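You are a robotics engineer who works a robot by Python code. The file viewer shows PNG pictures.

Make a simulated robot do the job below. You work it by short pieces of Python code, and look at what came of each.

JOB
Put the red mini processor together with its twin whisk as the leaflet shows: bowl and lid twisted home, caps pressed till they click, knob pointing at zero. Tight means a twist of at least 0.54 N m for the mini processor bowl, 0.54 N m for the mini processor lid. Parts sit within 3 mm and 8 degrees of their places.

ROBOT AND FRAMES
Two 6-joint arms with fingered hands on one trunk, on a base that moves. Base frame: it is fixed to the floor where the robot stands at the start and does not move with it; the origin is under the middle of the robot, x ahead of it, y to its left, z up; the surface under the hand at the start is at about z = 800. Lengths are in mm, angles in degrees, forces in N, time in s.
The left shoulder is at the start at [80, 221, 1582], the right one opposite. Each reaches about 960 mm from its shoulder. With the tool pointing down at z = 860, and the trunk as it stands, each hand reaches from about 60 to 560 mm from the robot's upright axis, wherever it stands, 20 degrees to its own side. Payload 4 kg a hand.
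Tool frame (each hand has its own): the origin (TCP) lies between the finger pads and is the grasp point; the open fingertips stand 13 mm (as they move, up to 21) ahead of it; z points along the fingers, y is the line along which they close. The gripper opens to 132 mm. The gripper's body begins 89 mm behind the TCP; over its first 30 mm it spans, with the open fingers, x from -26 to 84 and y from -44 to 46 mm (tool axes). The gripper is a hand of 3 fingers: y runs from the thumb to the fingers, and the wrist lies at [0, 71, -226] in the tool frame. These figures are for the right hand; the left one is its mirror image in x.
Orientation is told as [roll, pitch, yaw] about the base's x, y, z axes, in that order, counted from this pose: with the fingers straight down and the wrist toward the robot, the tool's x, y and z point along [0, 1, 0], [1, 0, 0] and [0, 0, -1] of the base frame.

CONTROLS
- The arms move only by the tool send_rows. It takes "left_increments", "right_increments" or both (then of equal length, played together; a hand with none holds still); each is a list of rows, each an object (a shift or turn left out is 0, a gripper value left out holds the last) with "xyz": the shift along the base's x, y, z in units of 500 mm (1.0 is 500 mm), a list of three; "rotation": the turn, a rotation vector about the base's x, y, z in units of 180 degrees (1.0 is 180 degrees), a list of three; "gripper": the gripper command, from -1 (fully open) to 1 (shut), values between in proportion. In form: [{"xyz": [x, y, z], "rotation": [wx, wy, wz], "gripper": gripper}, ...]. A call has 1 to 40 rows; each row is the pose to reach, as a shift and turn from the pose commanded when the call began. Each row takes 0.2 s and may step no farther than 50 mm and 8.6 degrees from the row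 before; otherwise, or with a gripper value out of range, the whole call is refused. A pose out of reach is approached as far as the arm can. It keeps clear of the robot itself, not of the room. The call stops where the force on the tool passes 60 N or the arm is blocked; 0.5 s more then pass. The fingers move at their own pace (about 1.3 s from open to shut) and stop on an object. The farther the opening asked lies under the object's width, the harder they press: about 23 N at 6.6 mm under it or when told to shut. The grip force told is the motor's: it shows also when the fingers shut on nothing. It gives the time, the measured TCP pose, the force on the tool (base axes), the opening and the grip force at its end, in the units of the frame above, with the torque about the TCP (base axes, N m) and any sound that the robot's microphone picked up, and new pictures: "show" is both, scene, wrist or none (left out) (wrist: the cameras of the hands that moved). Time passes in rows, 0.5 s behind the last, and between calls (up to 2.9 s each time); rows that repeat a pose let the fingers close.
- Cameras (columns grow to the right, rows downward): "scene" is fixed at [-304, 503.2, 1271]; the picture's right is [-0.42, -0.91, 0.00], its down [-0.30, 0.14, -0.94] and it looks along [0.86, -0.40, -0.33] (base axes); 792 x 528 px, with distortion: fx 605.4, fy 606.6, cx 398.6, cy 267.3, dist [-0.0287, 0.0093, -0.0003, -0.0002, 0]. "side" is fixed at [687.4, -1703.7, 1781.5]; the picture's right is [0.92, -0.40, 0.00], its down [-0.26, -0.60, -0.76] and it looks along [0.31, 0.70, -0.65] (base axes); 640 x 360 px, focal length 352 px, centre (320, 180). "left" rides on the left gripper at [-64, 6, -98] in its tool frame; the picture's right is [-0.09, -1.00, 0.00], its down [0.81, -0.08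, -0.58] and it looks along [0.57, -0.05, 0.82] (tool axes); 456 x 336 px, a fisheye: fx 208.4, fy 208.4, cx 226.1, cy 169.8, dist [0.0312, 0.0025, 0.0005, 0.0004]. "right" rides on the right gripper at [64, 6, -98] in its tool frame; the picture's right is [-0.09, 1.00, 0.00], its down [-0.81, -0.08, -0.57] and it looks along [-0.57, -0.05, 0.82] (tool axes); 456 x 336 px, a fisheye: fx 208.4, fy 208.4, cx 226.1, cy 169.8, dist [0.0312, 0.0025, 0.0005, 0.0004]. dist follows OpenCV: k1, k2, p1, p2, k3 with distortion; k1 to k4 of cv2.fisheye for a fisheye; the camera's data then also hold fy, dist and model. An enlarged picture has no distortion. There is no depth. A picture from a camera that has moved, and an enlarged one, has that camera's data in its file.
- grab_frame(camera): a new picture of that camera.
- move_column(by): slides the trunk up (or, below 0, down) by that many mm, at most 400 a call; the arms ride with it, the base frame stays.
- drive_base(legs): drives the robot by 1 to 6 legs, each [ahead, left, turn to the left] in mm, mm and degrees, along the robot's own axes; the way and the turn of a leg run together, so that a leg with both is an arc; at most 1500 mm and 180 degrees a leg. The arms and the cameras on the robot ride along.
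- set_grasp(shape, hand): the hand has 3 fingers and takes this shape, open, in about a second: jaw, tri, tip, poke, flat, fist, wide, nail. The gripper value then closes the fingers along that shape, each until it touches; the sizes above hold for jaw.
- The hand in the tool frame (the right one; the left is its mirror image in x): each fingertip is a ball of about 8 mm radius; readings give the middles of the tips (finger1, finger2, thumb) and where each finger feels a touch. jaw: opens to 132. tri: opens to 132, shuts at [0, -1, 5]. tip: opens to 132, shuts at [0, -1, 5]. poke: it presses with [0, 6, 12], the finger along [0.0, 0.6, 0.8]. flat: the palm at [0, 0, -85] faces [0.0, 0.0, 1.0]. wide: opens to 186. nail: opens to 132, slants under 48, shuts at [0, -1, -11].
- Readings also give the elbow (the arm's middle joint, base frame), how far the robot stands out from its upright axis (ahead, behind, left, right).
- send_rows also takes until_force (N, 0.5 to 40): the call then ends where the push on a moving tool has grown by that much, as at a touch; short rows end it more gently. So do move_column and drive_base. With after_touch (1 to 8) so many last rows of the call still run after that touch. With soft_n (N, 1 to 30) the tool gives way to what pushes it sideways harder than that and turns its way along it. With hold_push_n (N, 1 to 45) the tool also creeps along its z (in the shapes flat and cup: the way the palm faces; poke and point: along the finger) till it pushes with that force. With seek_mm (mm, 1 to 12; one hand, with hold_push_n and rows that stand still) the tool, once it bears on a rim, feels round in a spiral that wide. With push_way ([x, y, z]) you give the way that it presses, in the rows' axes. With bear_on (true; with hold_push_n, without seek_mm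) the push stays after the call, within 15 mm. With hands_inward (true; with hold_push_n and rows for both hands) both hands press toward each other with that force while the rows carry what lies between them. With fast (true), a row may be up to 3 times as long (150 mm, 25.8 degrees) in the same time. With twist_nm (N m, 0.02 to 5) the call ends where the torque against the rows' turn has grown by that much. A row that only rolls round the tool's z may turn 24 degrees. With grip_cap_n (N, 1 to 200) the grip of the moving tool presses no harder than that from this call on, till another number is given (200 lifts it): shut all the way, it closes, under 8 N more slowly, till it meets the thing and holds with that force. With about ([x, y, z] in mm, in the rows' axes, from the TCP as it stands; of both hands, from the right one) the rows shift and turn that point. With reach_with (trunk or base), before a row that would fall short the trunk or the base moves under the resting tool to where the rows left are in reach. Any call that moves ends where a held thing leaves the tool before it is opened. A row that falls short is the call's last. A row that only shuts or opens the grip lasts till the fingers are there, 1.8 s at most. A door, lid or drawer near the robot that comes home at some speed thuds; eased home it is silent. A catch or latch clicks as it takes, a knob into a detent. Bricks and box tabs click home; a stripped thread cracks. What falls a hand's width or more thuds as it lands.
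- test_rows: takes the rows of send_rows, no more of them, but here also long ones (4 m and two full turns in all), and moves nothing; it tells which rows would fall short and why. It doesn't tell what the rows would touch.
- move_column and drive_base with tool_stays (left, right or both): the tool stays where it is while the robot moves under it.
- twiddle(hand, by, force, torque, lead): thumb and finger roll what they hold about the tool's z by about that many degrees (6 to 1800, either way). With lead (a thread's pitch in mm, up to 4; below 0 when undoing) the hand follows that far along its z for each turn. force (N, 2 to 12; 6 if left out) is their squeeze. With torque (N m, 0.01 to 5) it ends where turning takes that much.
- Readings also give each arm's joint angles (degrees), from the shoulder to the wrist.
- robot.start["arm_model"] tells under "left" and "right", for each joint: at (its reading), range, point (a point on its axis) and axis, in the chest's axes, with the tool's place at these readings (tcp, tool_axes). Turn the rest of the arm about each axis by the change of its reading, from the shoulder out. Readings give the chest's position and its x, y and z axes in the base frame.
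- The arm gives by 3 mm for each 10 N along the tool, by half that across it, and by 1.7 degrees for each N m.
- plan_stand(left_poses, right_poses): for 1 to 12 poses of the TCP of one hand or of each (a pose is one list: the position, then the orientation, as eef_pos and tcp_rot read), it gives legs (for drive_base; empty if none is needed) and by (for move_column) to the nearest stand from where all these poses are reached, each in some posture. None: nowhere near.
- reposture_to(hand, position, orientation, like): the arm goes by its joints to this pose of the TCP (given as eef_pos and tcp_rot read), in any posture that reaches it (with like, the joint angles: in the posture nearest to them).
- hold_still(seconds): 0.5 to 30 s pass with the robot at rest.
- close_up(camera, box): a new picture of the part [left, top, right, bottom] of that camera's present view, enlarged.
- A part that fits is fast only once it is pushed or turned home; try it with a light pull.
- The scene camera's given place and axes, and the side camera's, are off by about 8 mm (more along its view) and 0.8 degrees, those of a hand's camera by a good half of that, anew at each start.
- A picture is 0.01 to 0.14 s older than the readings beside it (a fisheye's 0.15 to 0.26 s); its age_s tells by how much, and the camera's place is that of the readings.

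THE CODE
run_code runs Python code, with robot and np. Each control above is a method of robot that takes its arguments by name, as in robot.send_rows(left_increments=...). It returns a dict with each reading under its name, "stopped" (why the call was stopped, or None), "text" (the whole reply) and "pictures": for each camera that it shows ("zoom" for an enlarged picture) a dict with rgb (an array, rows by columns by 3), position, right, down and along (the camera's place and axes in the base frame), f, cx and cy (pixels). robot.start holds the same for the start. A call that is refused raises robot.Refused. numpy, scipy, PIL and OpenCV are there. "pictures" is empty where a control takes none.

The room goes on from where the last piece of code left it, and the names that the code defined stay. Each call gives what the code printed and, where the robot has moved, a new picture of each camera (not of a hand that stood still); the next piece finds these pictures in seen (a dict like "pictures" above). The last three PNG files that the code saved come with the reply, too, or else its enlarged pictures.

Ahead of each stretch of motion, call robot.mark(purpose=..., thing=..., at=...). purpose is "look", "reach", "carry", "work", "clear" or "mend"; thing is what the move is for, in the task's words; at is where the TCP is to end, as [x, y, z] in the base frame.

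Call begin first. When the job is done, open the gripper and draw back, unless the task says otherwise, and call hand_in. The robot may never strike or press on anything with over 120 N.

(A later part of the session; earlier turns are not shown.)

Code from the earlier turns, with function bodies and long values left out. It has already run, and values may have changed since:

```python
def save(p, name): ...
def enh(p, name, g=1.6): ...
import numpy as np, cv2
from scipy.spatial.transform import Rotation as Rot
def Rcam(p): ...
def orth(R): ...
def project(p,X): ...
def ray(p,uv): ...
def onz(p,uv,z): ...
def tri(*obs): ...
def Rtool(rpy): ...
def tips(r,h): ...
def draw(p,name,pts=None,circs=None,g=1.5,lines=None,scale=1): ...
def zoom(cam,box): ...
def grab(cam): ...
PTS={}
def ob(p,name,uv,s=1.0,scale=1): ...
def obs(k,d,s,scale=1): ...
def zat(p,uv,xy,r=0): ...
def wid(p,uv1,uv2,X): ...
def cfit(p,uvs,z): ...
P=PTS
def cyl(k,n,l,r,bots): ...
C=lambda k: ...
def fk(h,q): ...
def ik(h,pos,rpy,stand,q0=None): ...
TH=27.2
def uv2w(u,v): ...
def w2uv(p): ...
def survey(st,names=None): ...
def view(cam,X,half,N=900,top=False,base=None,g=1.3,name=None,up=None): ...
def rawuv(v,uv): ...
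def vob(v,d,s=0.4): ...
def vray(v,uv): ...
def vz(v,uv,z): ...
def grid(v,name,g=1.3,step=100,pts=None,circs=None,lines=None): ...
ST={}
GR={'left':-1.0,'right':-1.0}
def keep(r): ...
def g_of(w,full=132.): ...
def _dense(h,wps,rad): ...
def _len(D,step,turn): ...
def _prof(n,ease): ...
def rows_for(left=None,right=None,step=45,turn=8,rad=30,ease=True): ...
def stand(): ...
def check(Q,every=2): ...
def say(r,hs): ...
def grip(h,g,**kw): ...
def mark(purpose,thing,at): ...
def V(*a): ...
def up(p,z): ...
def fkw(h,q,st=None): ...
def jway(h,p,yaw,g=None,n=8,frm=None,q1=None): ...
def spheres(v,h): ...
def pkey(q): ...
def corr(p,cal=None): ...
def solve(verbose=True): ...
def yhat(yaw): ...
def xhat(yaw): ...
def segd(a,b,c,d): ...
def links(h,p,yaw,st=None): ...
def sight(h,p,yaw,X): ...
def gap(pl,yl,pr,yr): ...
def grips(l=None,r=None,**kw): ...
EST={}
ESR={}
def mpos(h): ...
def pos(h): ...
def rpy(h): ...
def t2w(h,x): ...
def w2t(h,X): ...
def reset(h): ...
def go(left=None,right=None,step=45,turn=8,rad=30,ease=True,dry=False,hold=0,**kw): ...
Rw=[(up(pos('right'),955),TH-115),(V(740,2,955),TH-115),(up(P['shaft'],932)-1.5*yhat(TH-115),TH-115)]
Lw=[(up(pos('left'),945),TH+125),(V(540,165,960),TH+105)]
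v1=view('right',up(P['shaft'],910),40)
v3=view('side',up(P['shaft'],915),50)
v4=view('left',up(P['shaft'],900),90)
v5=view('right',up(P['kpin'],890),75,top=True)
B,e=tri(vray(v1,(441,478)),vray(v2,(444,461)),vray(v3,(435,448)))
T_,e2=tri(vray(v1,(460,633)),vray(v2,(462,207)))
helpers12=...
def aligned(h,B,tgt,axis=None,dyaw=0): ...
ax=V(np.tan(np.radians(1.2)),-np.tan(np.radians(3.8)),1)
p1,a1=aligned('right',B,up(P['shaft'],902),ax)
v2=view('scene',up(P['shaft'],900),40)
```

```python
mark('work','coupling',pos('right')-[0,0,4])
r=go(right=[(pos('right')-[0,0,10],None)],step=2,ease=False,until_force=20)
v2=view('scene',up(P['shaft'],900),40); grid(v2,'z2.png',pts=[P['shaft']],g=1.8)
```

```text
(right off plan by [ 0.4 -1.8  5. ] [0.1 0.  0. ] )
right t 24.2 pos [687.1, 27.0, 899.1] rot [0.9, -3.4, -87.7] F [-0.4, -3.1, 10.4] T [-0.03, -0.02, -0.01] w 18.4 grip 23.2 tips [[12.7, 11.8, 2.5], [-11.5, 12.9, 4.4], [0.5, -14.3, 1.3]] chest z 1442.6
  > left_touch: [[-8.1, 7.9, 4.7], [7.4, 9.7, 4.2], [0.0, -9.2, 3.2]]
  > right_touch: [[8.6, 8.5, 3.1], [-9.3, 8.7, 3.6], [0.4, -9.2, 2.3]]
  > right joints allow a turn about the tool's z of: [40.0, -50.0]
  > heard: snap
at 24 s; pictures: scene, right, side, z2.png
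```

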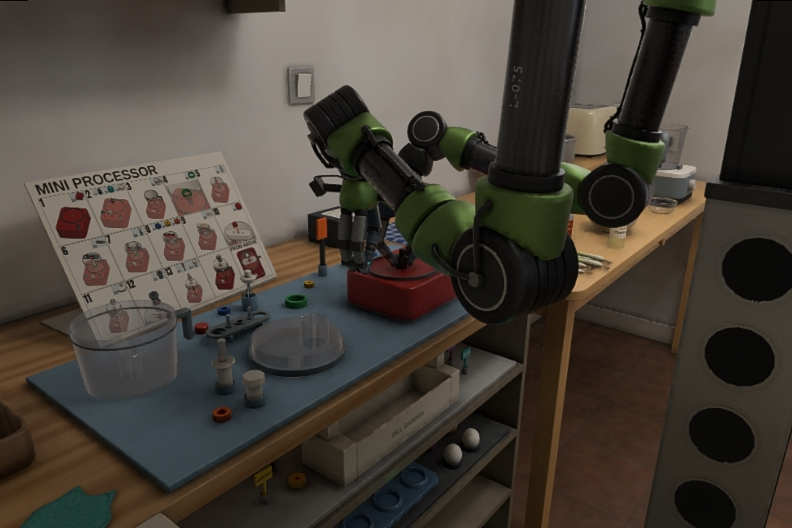

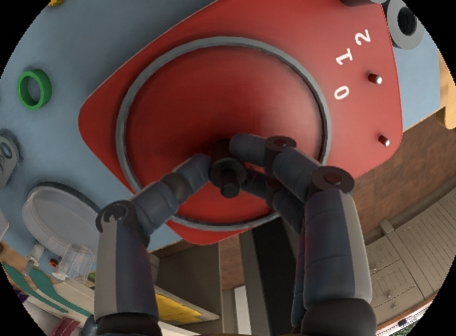

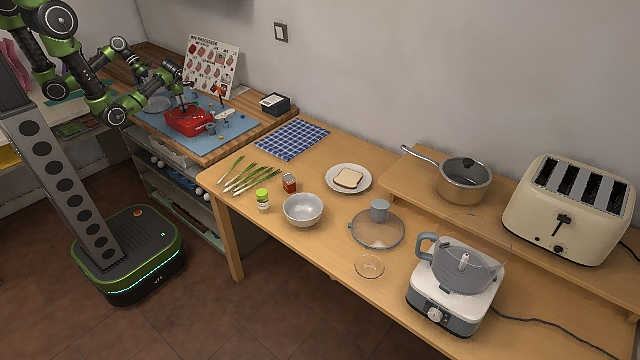

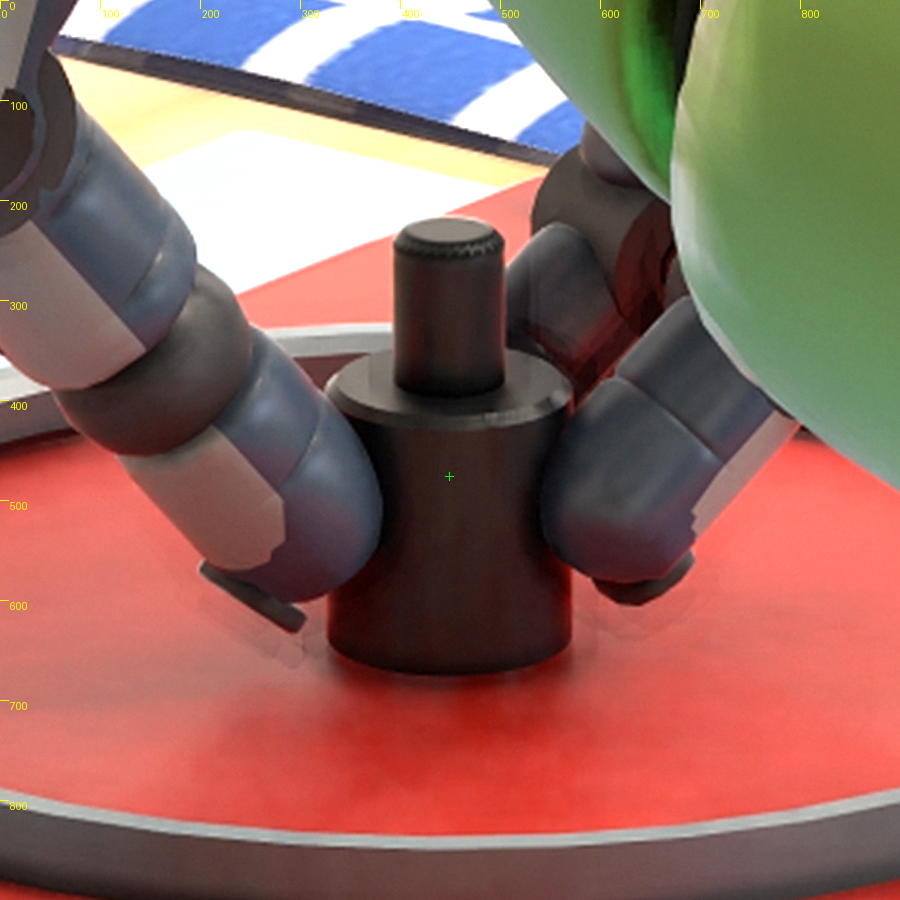

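```python
helpers13=r'''
def go(left=None,right=None,step=45,turn=8,rad=30,ease=True,dry=False,hold=0,pre=None,**kw):
    """pre: {hand: (gripper, dz)} a first row that lets go before the path starts"""
    old={h:(pos(h),rpy(h),GR[h]) for h in('left','right')}
    if pre:
        for h,(g,dz) in pre.items(): EST[h]=pos(h)+[0,0,dz]; GR[h]=g
    rows,Q=rows_for(left,right,step,turn,rad,ease)
    if pre:
        for h in Q:
            k=h+'_increments'; dz=pre[h][1] if h in pre else 0
            for w in rows[k]: w['xyz'][2]+=dz/500
            rows[k]=[dict(xyz=[0,0,dz/500],gripper=float(GR[h]))]*2+rows[k]
    if dry:
        check(Q); print(robot.test_rows(**{k:v[:40] for k,v in rows.items()})['text'].split('fingertips')[0])
        for h in(pre or {}): EST[h]=old[h][0]; GR[h]=old[h][2]
        return
    for k in rows: rows[k]+= [rows[k][-1]]*hold
    r=keep(robot.send_rows(**rows,**kw))
    for h in Q:
        GR[h]=float(np.clip(Q[h][-1,6],-1,1))
        k=Q[h][-1]; d=mpos(h)-k[:3]; dr=(np.array(r[h+'_tcp_rot'])-k[3:6]+180)%360-180
        free=np.linalg.norm(r[h+'_ft_force'])<3
        if r.get('stopped') or any(x in kw for x in('hold_push_n','soft_n','reach_with')) or (free and np.abs(d).max()>3.5): reset(h); print('  (%s off plan by'%h,d,dr,')')
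        else:
            f=0.35 if free else 0
            EST[h]=k[:3]+f*d; ESR[h]=k[3:6]+f*dr; print('  (%s est'%h,EST[h],'meas-plan',d,dr,')')
    say(r,list(Q)); return r
'''
open('helpers.py','a').write(helpers13); exec(helpers13)
EST['right']=V(686.7,28.5,894.1)
kn=V(822.3,61.2,828)
for y in (-45,-55,-60): print(y,ik('right',up(kn,828),[0,0,TH+y],stand())[1:],ik('right',up(kn,930),[0,0,TH+y],stand())[1:],[ik('right',up(P['kpin'],z),[0,0,TH+y-88],stand())[1:] for z in(898,930)],gap(pos('left'),rpy('left')[2],up(kn,828),TH+y))
yk=TH-55
Rw=[(up(pos('right'),955),TH-113),(V(795,54,945),yk-12),(up(kn,875)-1.5*yhat(yk),yk)]
go(right=Rw,pre={'right':(g_of(50),5)},dry=True)
```

```text
-45 (2.739991052370373e-12, 16.046214213397178) (19.436625501778344, 1.4210854715202004e-14) [(2.669805354166465e-13, 32.529550822109826), (3.3297572764196234e-13, 28.024612800217128)] 195
-55 (8.298114248812686e-13, 17.09639711468384) (2.863959744473008, 1.4210854715202004e-14) [(1.0945422280227637e-12, 36.66597065720751), (1.0811633742609684e-13, 33.15306941926535)] 194
-60 (1.20445586053093e-13, 18.297880116746597) (2.4968950009136805e-13, 1.5345359734804873) [(6.9879111802288204e-12, 31.571962797643067), (2.6516479099425546e-13, 29.239867980805343)] 193
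right rows 10 joint margins [27, 16, 9, 3, 6, 8] end q [  -1.   36.    0.   50.   34. -107.   61.]
every row is in reach
right
at 24 s; pictures: scene, side
```

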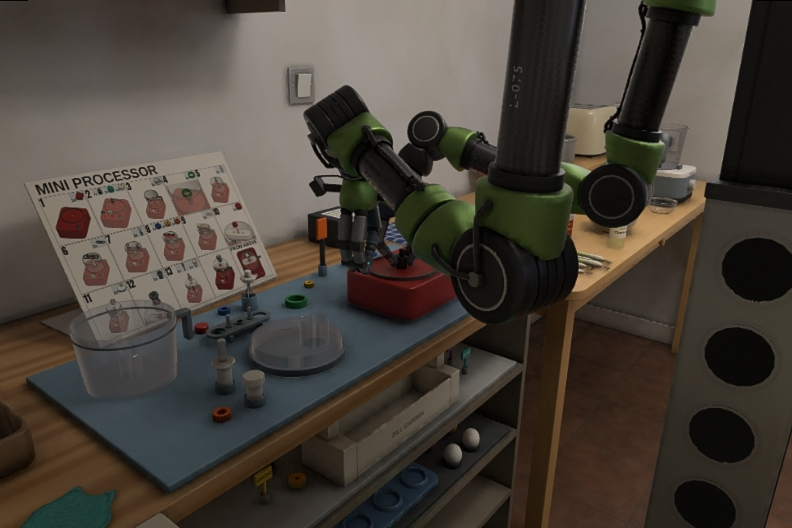

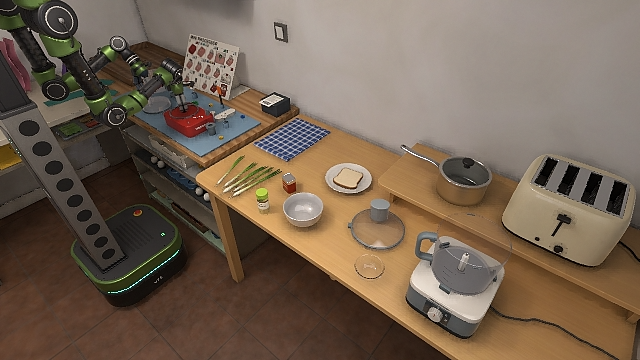

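```python
def box(h,lo,hi):
    c=[t2w(h,[x,y,z]) for x in(lo[0],hi[0]) for y in(lo[1],hi[1]) for z in(lo[2],hi[2])]
    return [(c[i],c[j]) for i in range(8) for j in range(i+1,8) if bin(i^j).count('1')==1]
va=view('side',t2w('right',[20,0,-60]),110); grid(va,'z1.png',lines=box('right',[52,-12,-125],[84,24,-89]))
vb=view('scene',t2w('left',[-20,0,-60]),110); grid(vb,'z2.png',lines=box('left',[-84,-12,-125],[-52,24,-89]),g=1.8)
vc=view('side',[890,120,880],90); grid(vc,'z3.png')
```

```text
at 24 s; pictures: z1.png, z2.png, z3.png
```

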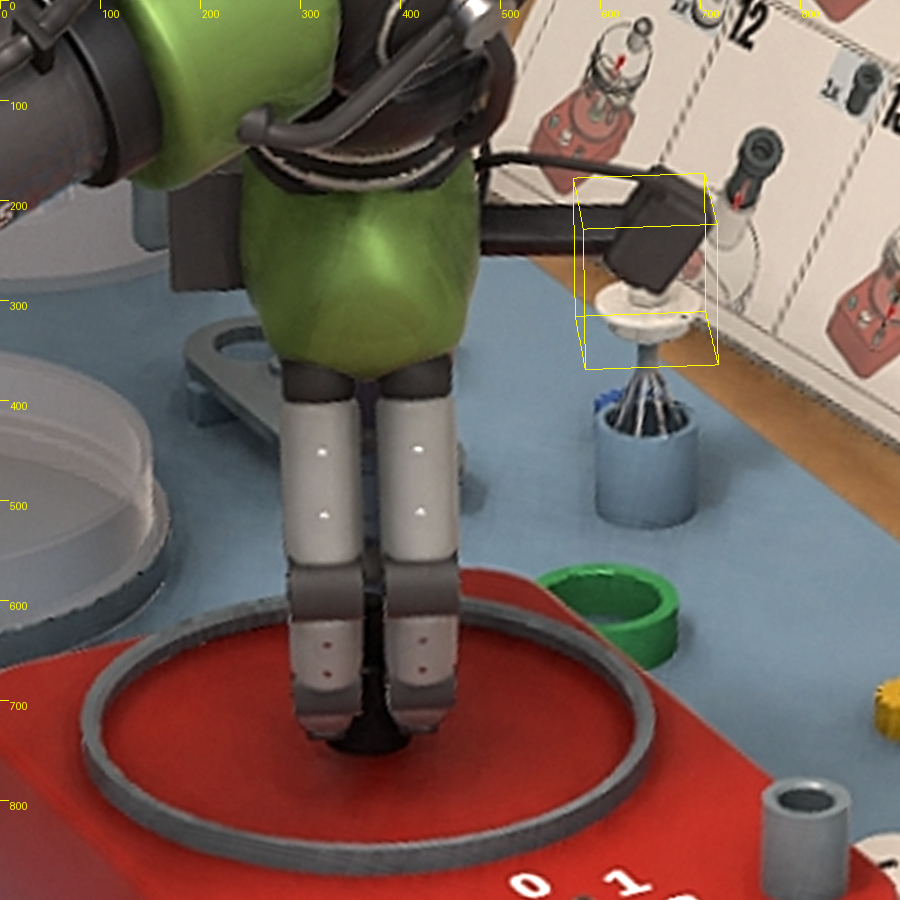

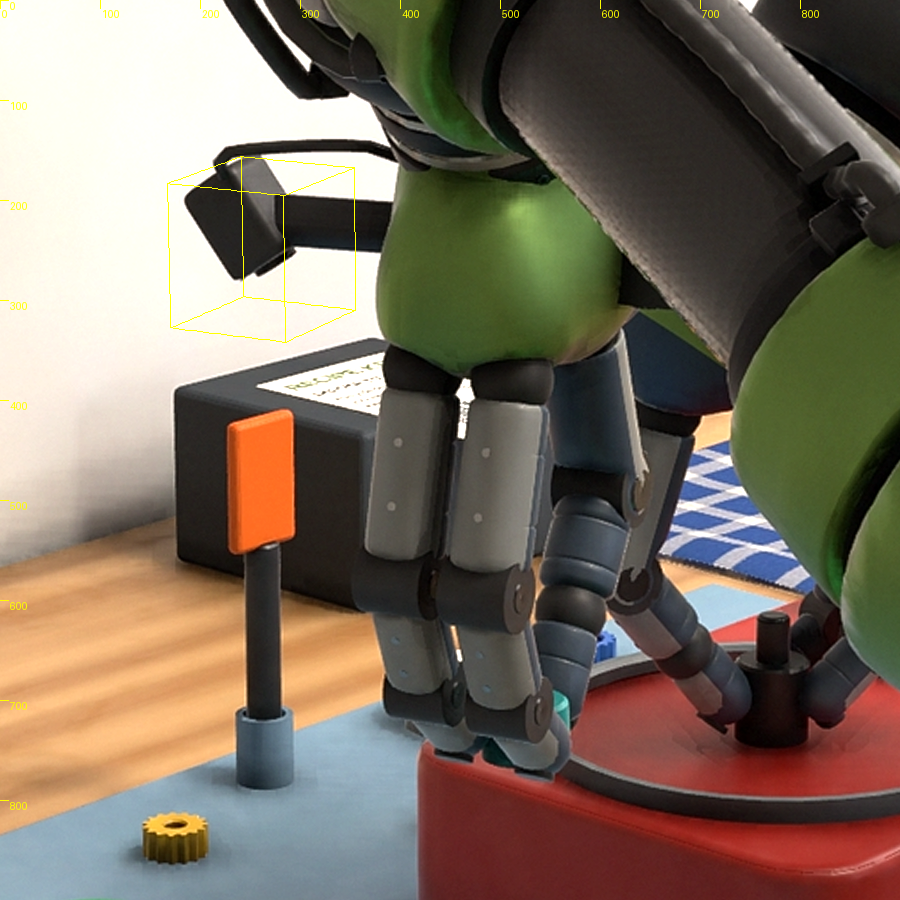

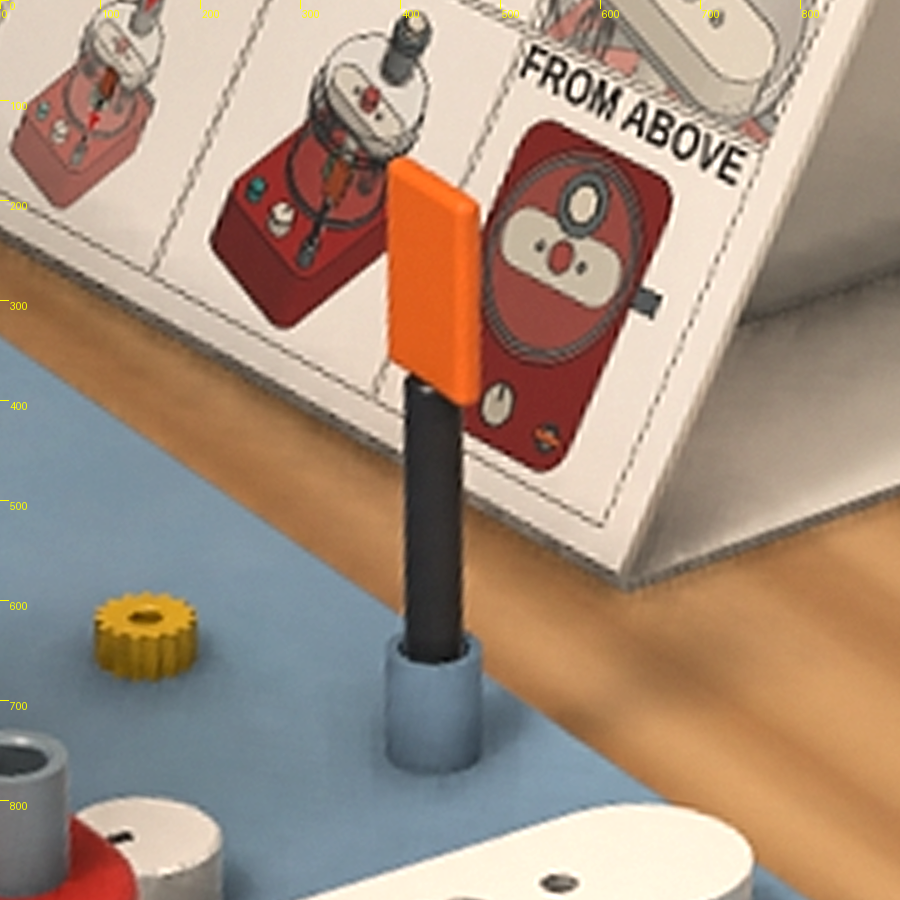

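```python
vob(vc,dict(spat=(433,183)),1.0); vob(vb,dict(spat=(261,416)),0.6); print(tri(vray(vc,(433,183)),vray(vb,(261,416))))
yk=TH-50
Rw=[(up(pos('right'),952),TH-113),(V(805,57,935),TH-75,g_of(38)),(up(kn,866)-1.5*yhat(yk),yk)]
go(right=Rw,pre={'right':(g_of(42),5)},dry=True)
mark('reach','knob',Rw[-1][0])
r=go(right=Rw,pre={'right':(g_of(42),5)},step=40)
v1=view('right',kn,45,top=True); grid(v1,'z1.png',pts=[kn])
v2=view('side',kn+[0,0,30],90); grid(v2,'z2.png',pts=[kn])
v3=view('scene',up(P['shaft'],900),40); grid(v3,'z3.png',pts=[P['shaft']],g=1.8)
```

```text
(array([886.7, 119. , 939.5]), array([0.3, 0.3]))
right rows 11 joint margins [27, 17, 11, 7, 6, 7, 7] end q [  -2.   38.    0.   45.   32. -108.   55.]
every row is in reach
right 
  (right est [821.   61.1 867. ] meas-plan [ 0.3 -2.   2.9] [-0.1  0.  -0.2] )
right t 27.3 pos [821.2, 59.8, 868.9] rot [-0.1, 0.0, -23.0] F [0.3, 0.0, -1.4] T [0.04, -0.01, -0.01] w 39.6 grip 0.1 tips [[11.6, 27.1, 5.0], [-12.6, 28.2, 4.7], [-0.1, -28.4, 3.7]] chest z 1443.7
  > left_touch: [[-8.0, 7.6, 5.8], [6.6, 9.8, 4.7], [-0.2, -8.8, 4.3]]
  > right joints allow a turn about the tool's z of: [110.0, -30.0]
at 27 s; pictures: scene, right, side, z1.png, z2.png, z3.png
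```

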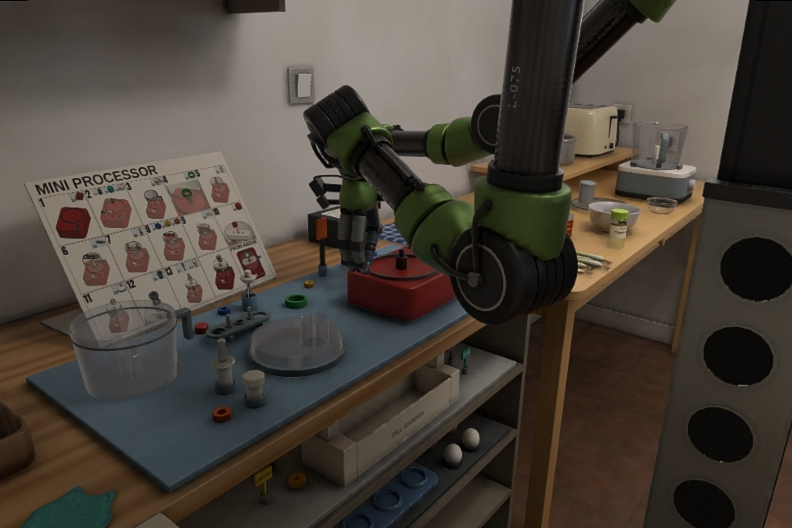

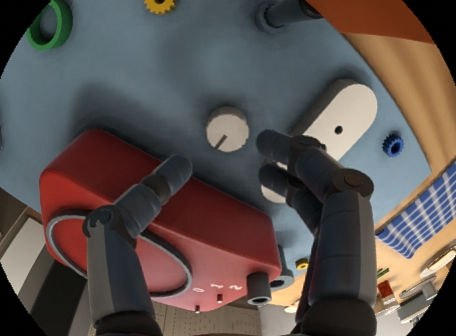

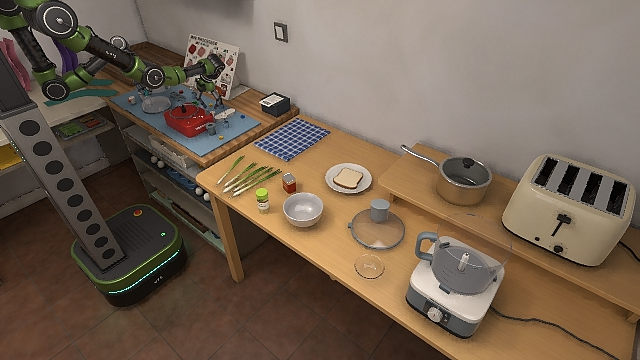

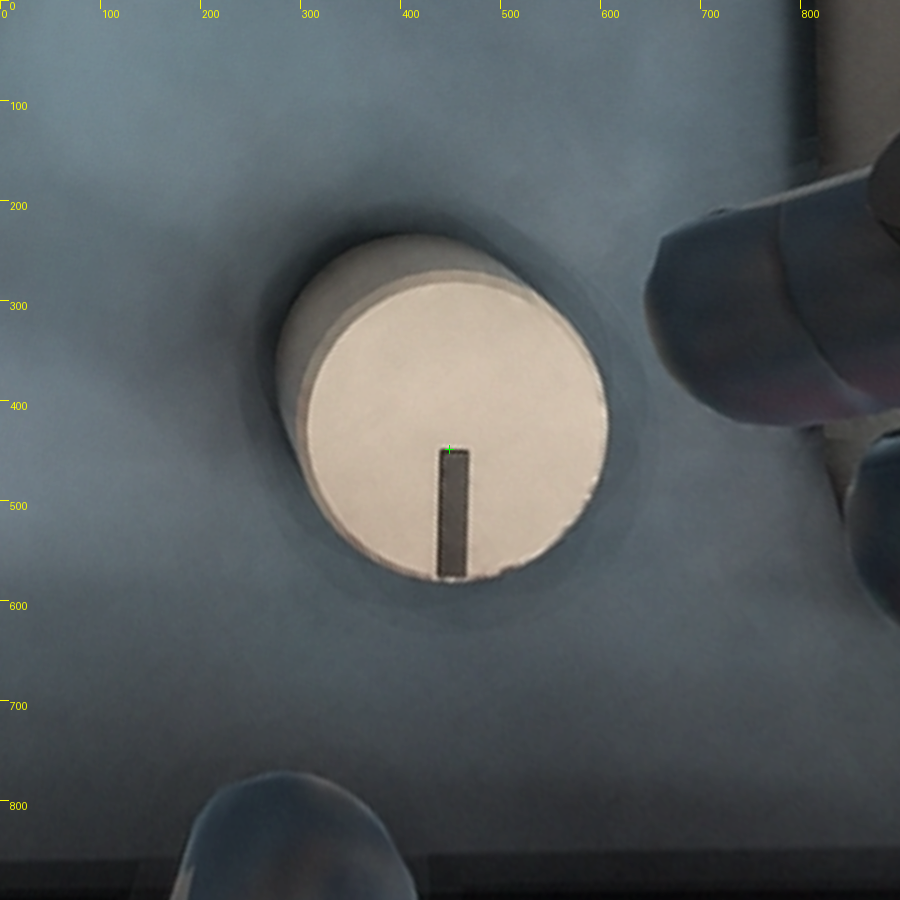

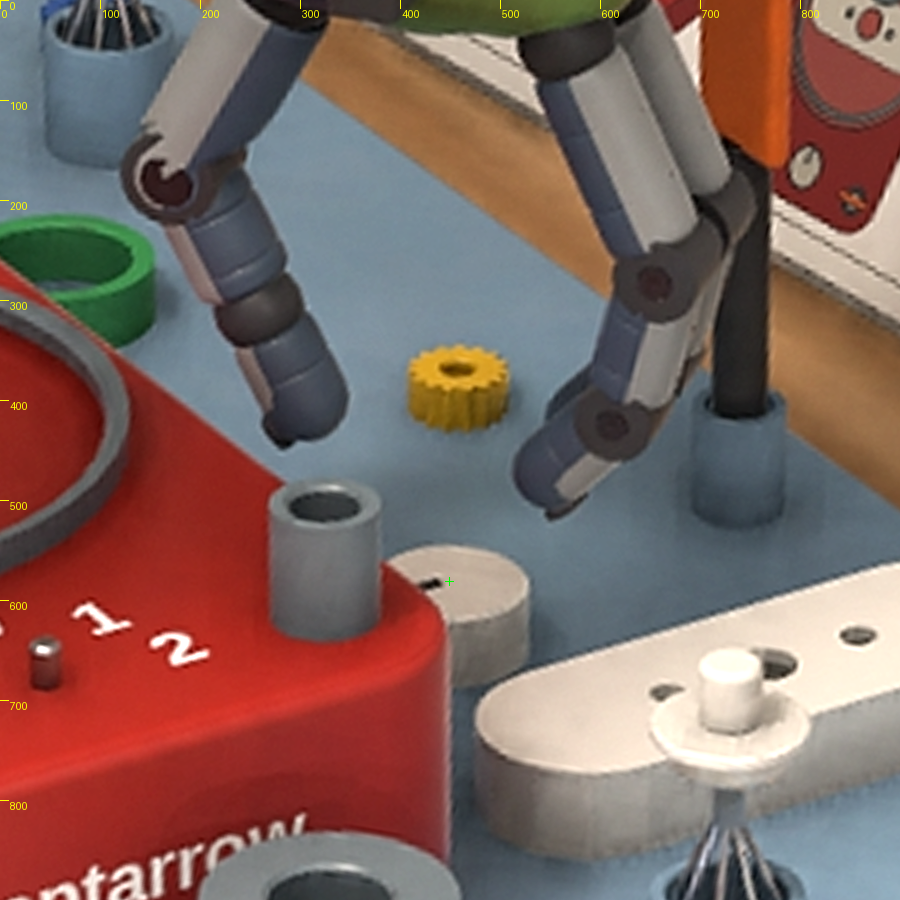

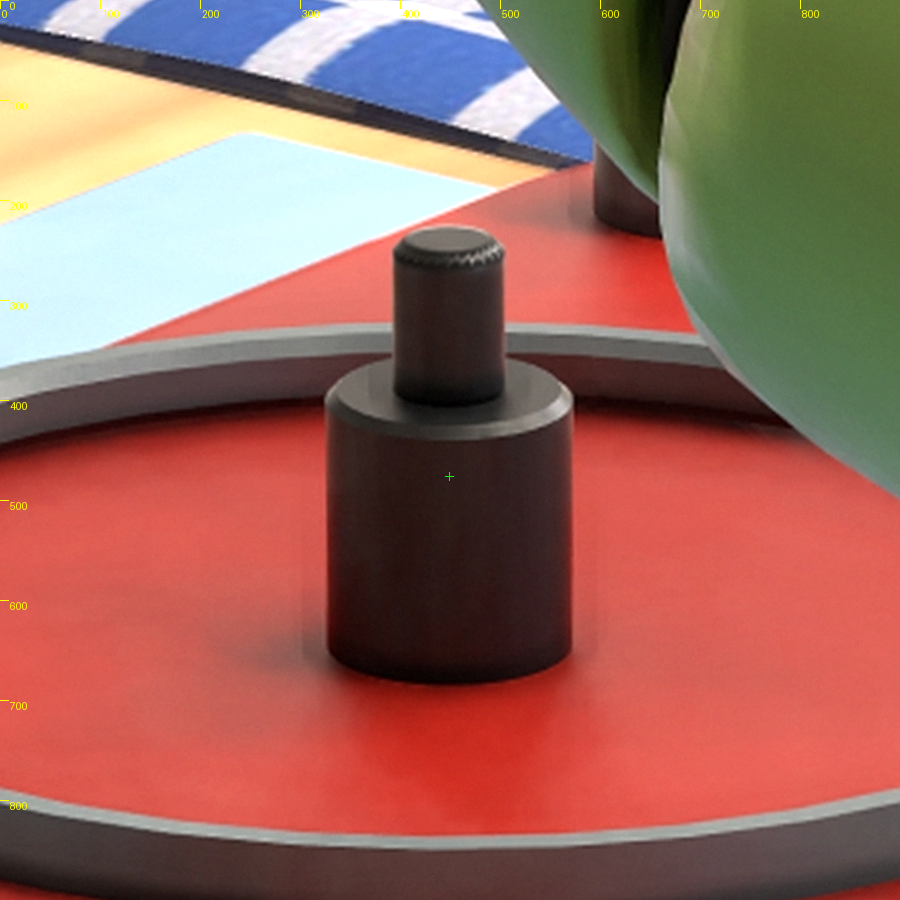

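```python
helpers14=r'''
def rel(h,X):
    """a point measured by this hand's camera, freed of the noise in the pose reading"""
    return np.array(X)+pos(h)-mpos(h)
'''
open('helpers.py','a').write(helpers14); exec(helpers14)
print(tri(vray(v1,(457,428)),vray(v2,(448,582))), 'coupling top',zat(v3['raw'],rawuv(v3,(449,239))[0],P['shaft']),'bottom',zat(v3['raw'],rawuv(v3,(449,647))[0],P['shaft']),'shoulder',zat(v3['raw'],rawuv(v3,(449,392))[0],P['shaft']))
kn=vz(v1,(457,428),829); print(kn, rel('right',kn))
kn=rel('right',kn)
g=up(kn,827.5)-1.2*yhat(yk)
mark('reach','knob',g)
r=go(right=[(g,yk)],step=15,until_force=8)
if not r['stopped']: r=grips(r=g_of(15),grip_cap_n=12)
v1=view('right',up(kn,829),40,top=True); grid(v1,'z1.png',pts=[up(kn,829)]+list(tips(ST,'right')))
```

```text
(array([823.2,  61.4, 827.5]), array([1.2, 1.2])) coupling top 919.7 bottom 881.4 shoulder 905.4
[824.8  61.9 829. ] [824.6  63.2 827.1]
  (right est [824.2  63.7 827.7] meas-plan [2.  0.1 0.6] [ 0.  -0.1 -0.4] )
right t 29.3 pos [825.5, 63.8, 828.1] rot [0.0, -0.1, -23.2] F [0.0, -0.8, 0.1] T [0.01, -0.02, -0.03] w 39.6 grip 0.0 tips [[11.6, 27.1, 5.0], [-12.6, 28.2, 4.7], [-0.1, -28.4, 3.7]] chest z 1443.7
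  > left_touch: [[-8.2, 7.9, 5.0], [7.7, 10.7, 4.0], [0.2, -8.3, 3.9]]
  > right joints allow a turn about the tool's z of: [110.0, -10.0]
right t 30.6 pos [825.6, 63.9, 827.9] rot [0.0, -0.1, -23.2] F [0.1, -0.1, 0.0] T [0.01, 0.01, -0.01] w 26.4 grip 8.4 tips [[11.9, 18.3, 4.3], [-12.2, 20.9, 5.0], [0.6, -21.3, 3.0]] chest z 1443.7
  > left_mean force: [0.19, 0.14, -0.19]
  > left_touch: [[-7.6, 7.6, 4.9], [7.6, 9.4, 3.9], [-0.1, -9.6, 4.2]]
  > right_mean force: [-0.13, -0.02, 0.31]
  > right_touch: [[8.1, 13.0, 5.5], [-9.1, 15.6, 5.0], [-1.1, -15.7, 4.8]]
  > right joints allow a turn about the tool's z of: [110.0, -10.0]
at 31 s; pictures: scene, right, side, z1.png
```

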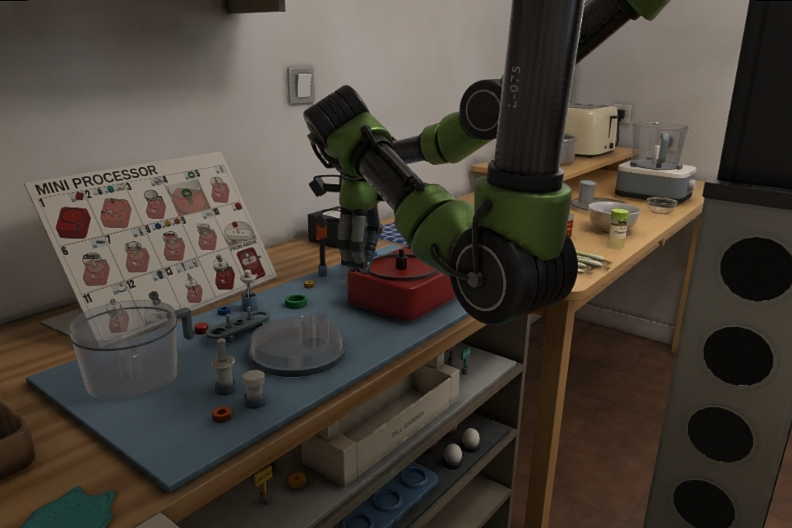

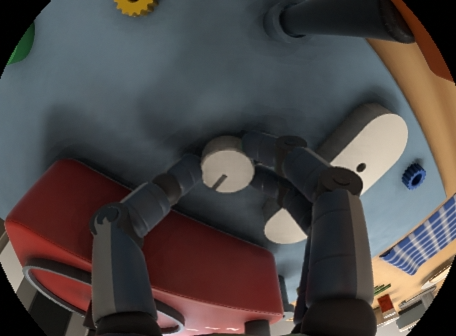

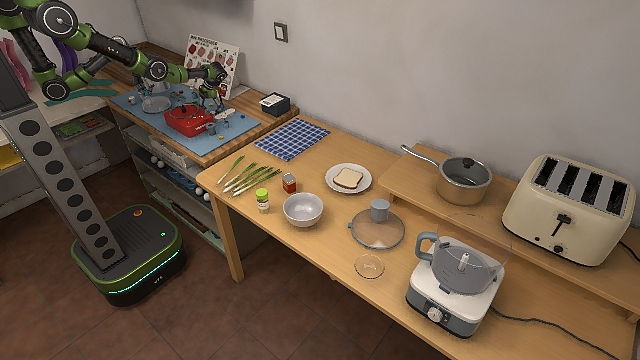

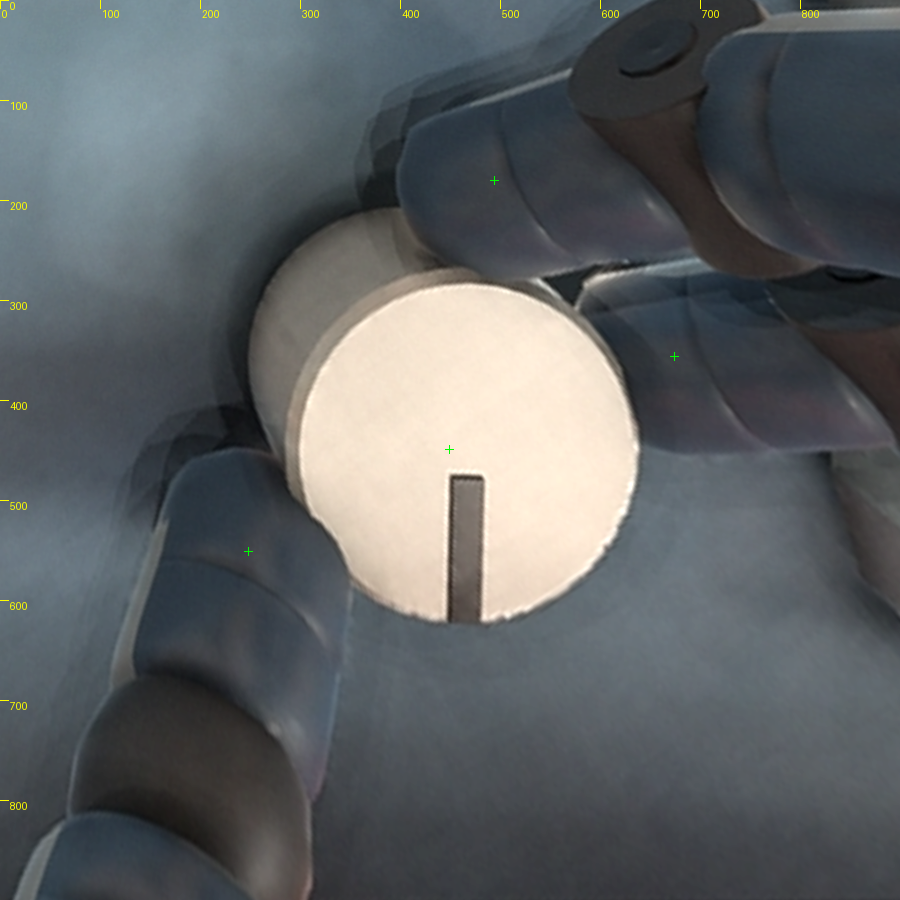

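```python
kt=w2t('right',vz(v1,(469,454),828.5)); print('knob top in tool',kt)
yp=rpy('right')[2]-89
tg=up(P['kpin'],917)-(Rtool([0,0,yp])@kt)*[1,1,0]
Rw=[(up(pos('right'),872),yk),(V(815,52,938),TH-78),(V(745,-55,940),TH-130),(tg,yp)]
go(right=Rw,dry=True,rad=25)
mark('carry','knob',tg)
r=go(right=Rw,rad=25,step=40)
v1=view('right',up(P['kpin'],900),45); grid(v1,'z1.png',pts=[P['kpin']])
v2=view('scene',up(P['kpin'],900),45); grid(v2,'z2.png',pts=[P['kpin']],g=1.8)
v3=view('side',up(P['kpin'],900),50); grid(v3,'z3.png',pts=[P['kpin']])
```

```text
knob top in tool [-2.8  0.4 -0.6]
right rows 14 joint margins [12, 6, 9, 13, 19, 24, 31, 33] end q [  9.  -1.   0. 110.  30. -82. 133.]
every row is in reach
right 
  (right est [738.9 -74.7 917.1] meas-plan [-0.9  0.6  0.2] [ 0.3 -0.3 -0.1] )
right t 33.9 pos [738.3, -74.3, 917.2] rot [0.3, -0.3, -112.0] F [0.6, -0.9, 0.2] T [0.01, -0.03, 0.01] w 26.8 grip 8.8 tips [[11.9, 18.3, 4.3], [-12.2, 20.9, 5.0], [0.6, -21.3, 3.0]] chest z 1442.3
  > left_touch: [[-7.9, 7.6, 3.6], [6.7, 10.5, 4.1], [0.1, -9.8, 3.4]]
  > right_touch: [[8.1, 12.6, 4.8], [-9.6, 17.1, 4.9], [-1.5, -15.3, 4.4]]
  > right joints allow a turn about the tool's z of: [30.0, -50.0]
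at 34 s; pictures: scene, right, side, z1.png, z2.png, z3.png
```

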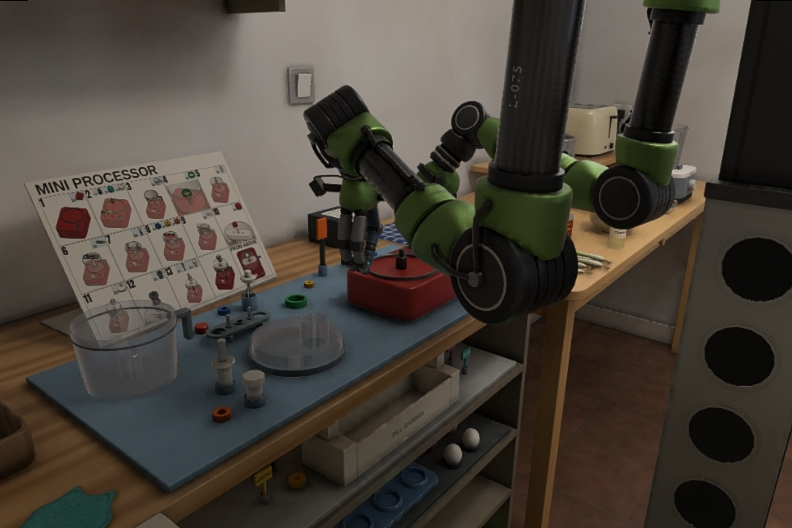

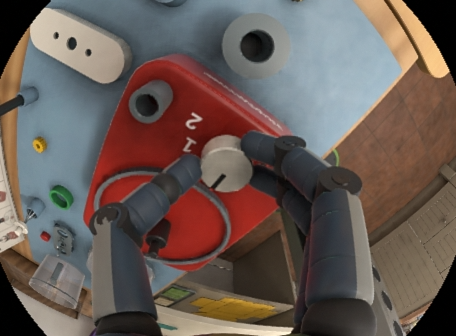

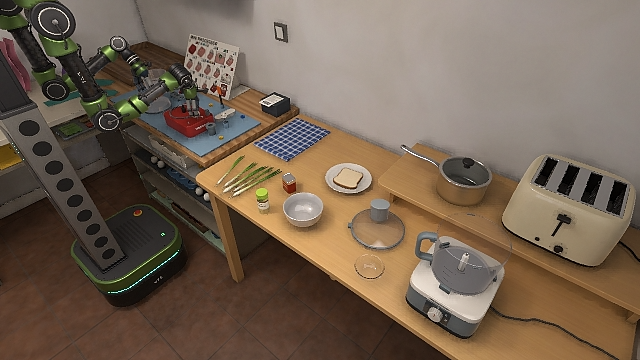

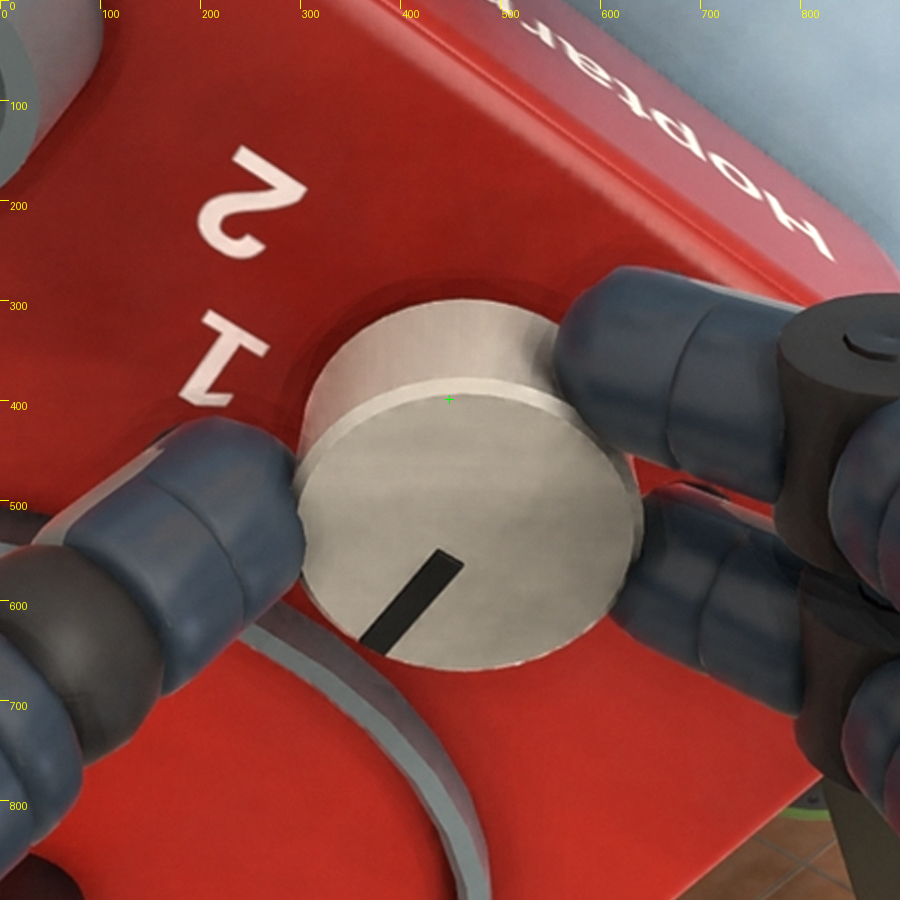

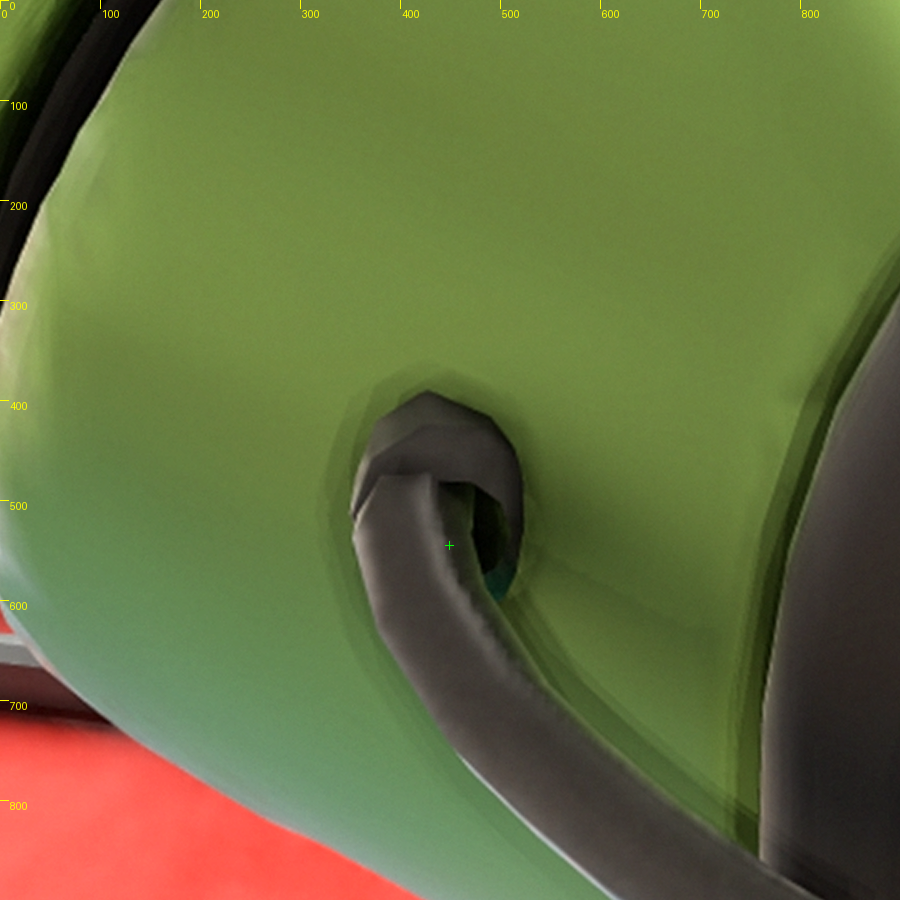

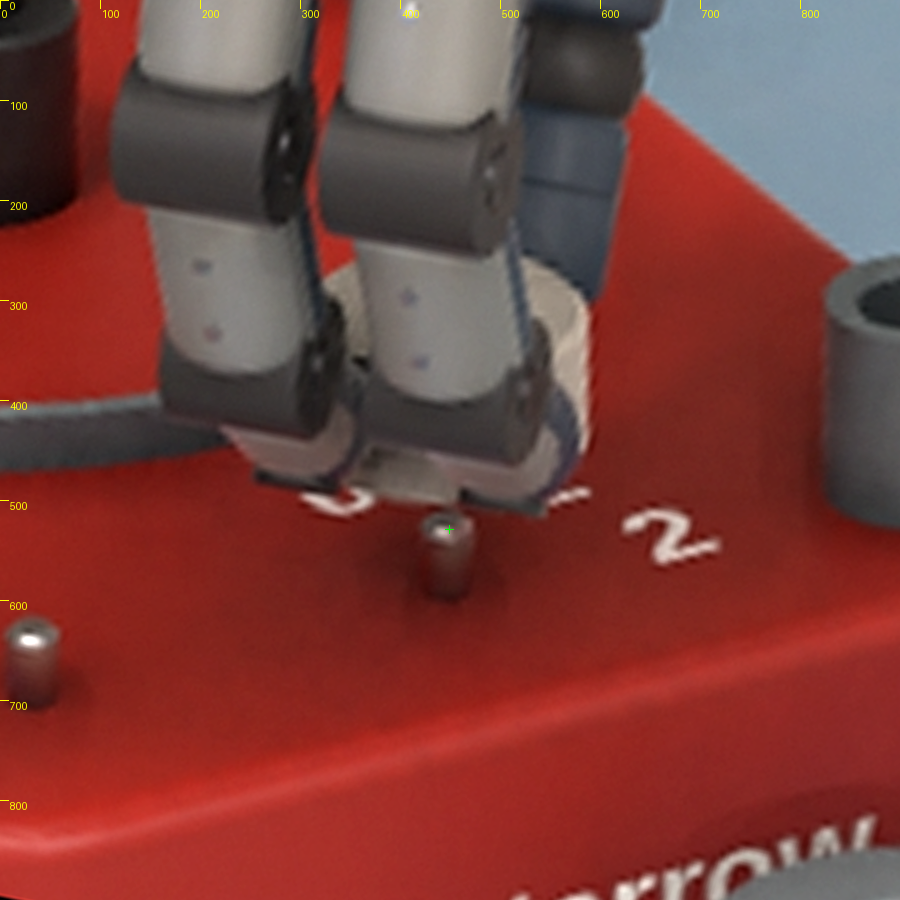

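```python
gr=grab('right')
va=view('right',V(790,-85,890),55,base=gr,top=True); grid(va,'z1.png',pts=[P['holder'],P['sleeve']])
PTS['coupT']=up(P['shaft'],919.7)
vb=view('right',P['coupT'],30,base=gr); grid(vb,'z2.png',pts=[P['coupT']])
vc=view('right',up(P['kpin'],917.7),30,base=gr,top=True); grid(vc,'z3.png',pts=[up(P['kpin'],917.7),up(P['kpin'],901.5)],circs=[[*P['kpin'][:2],917.7,15],[*P['kpin'][:2],901.5,16]])
```

```text
at 34 s; pictures: z1.png, z2.png, z3.png
```

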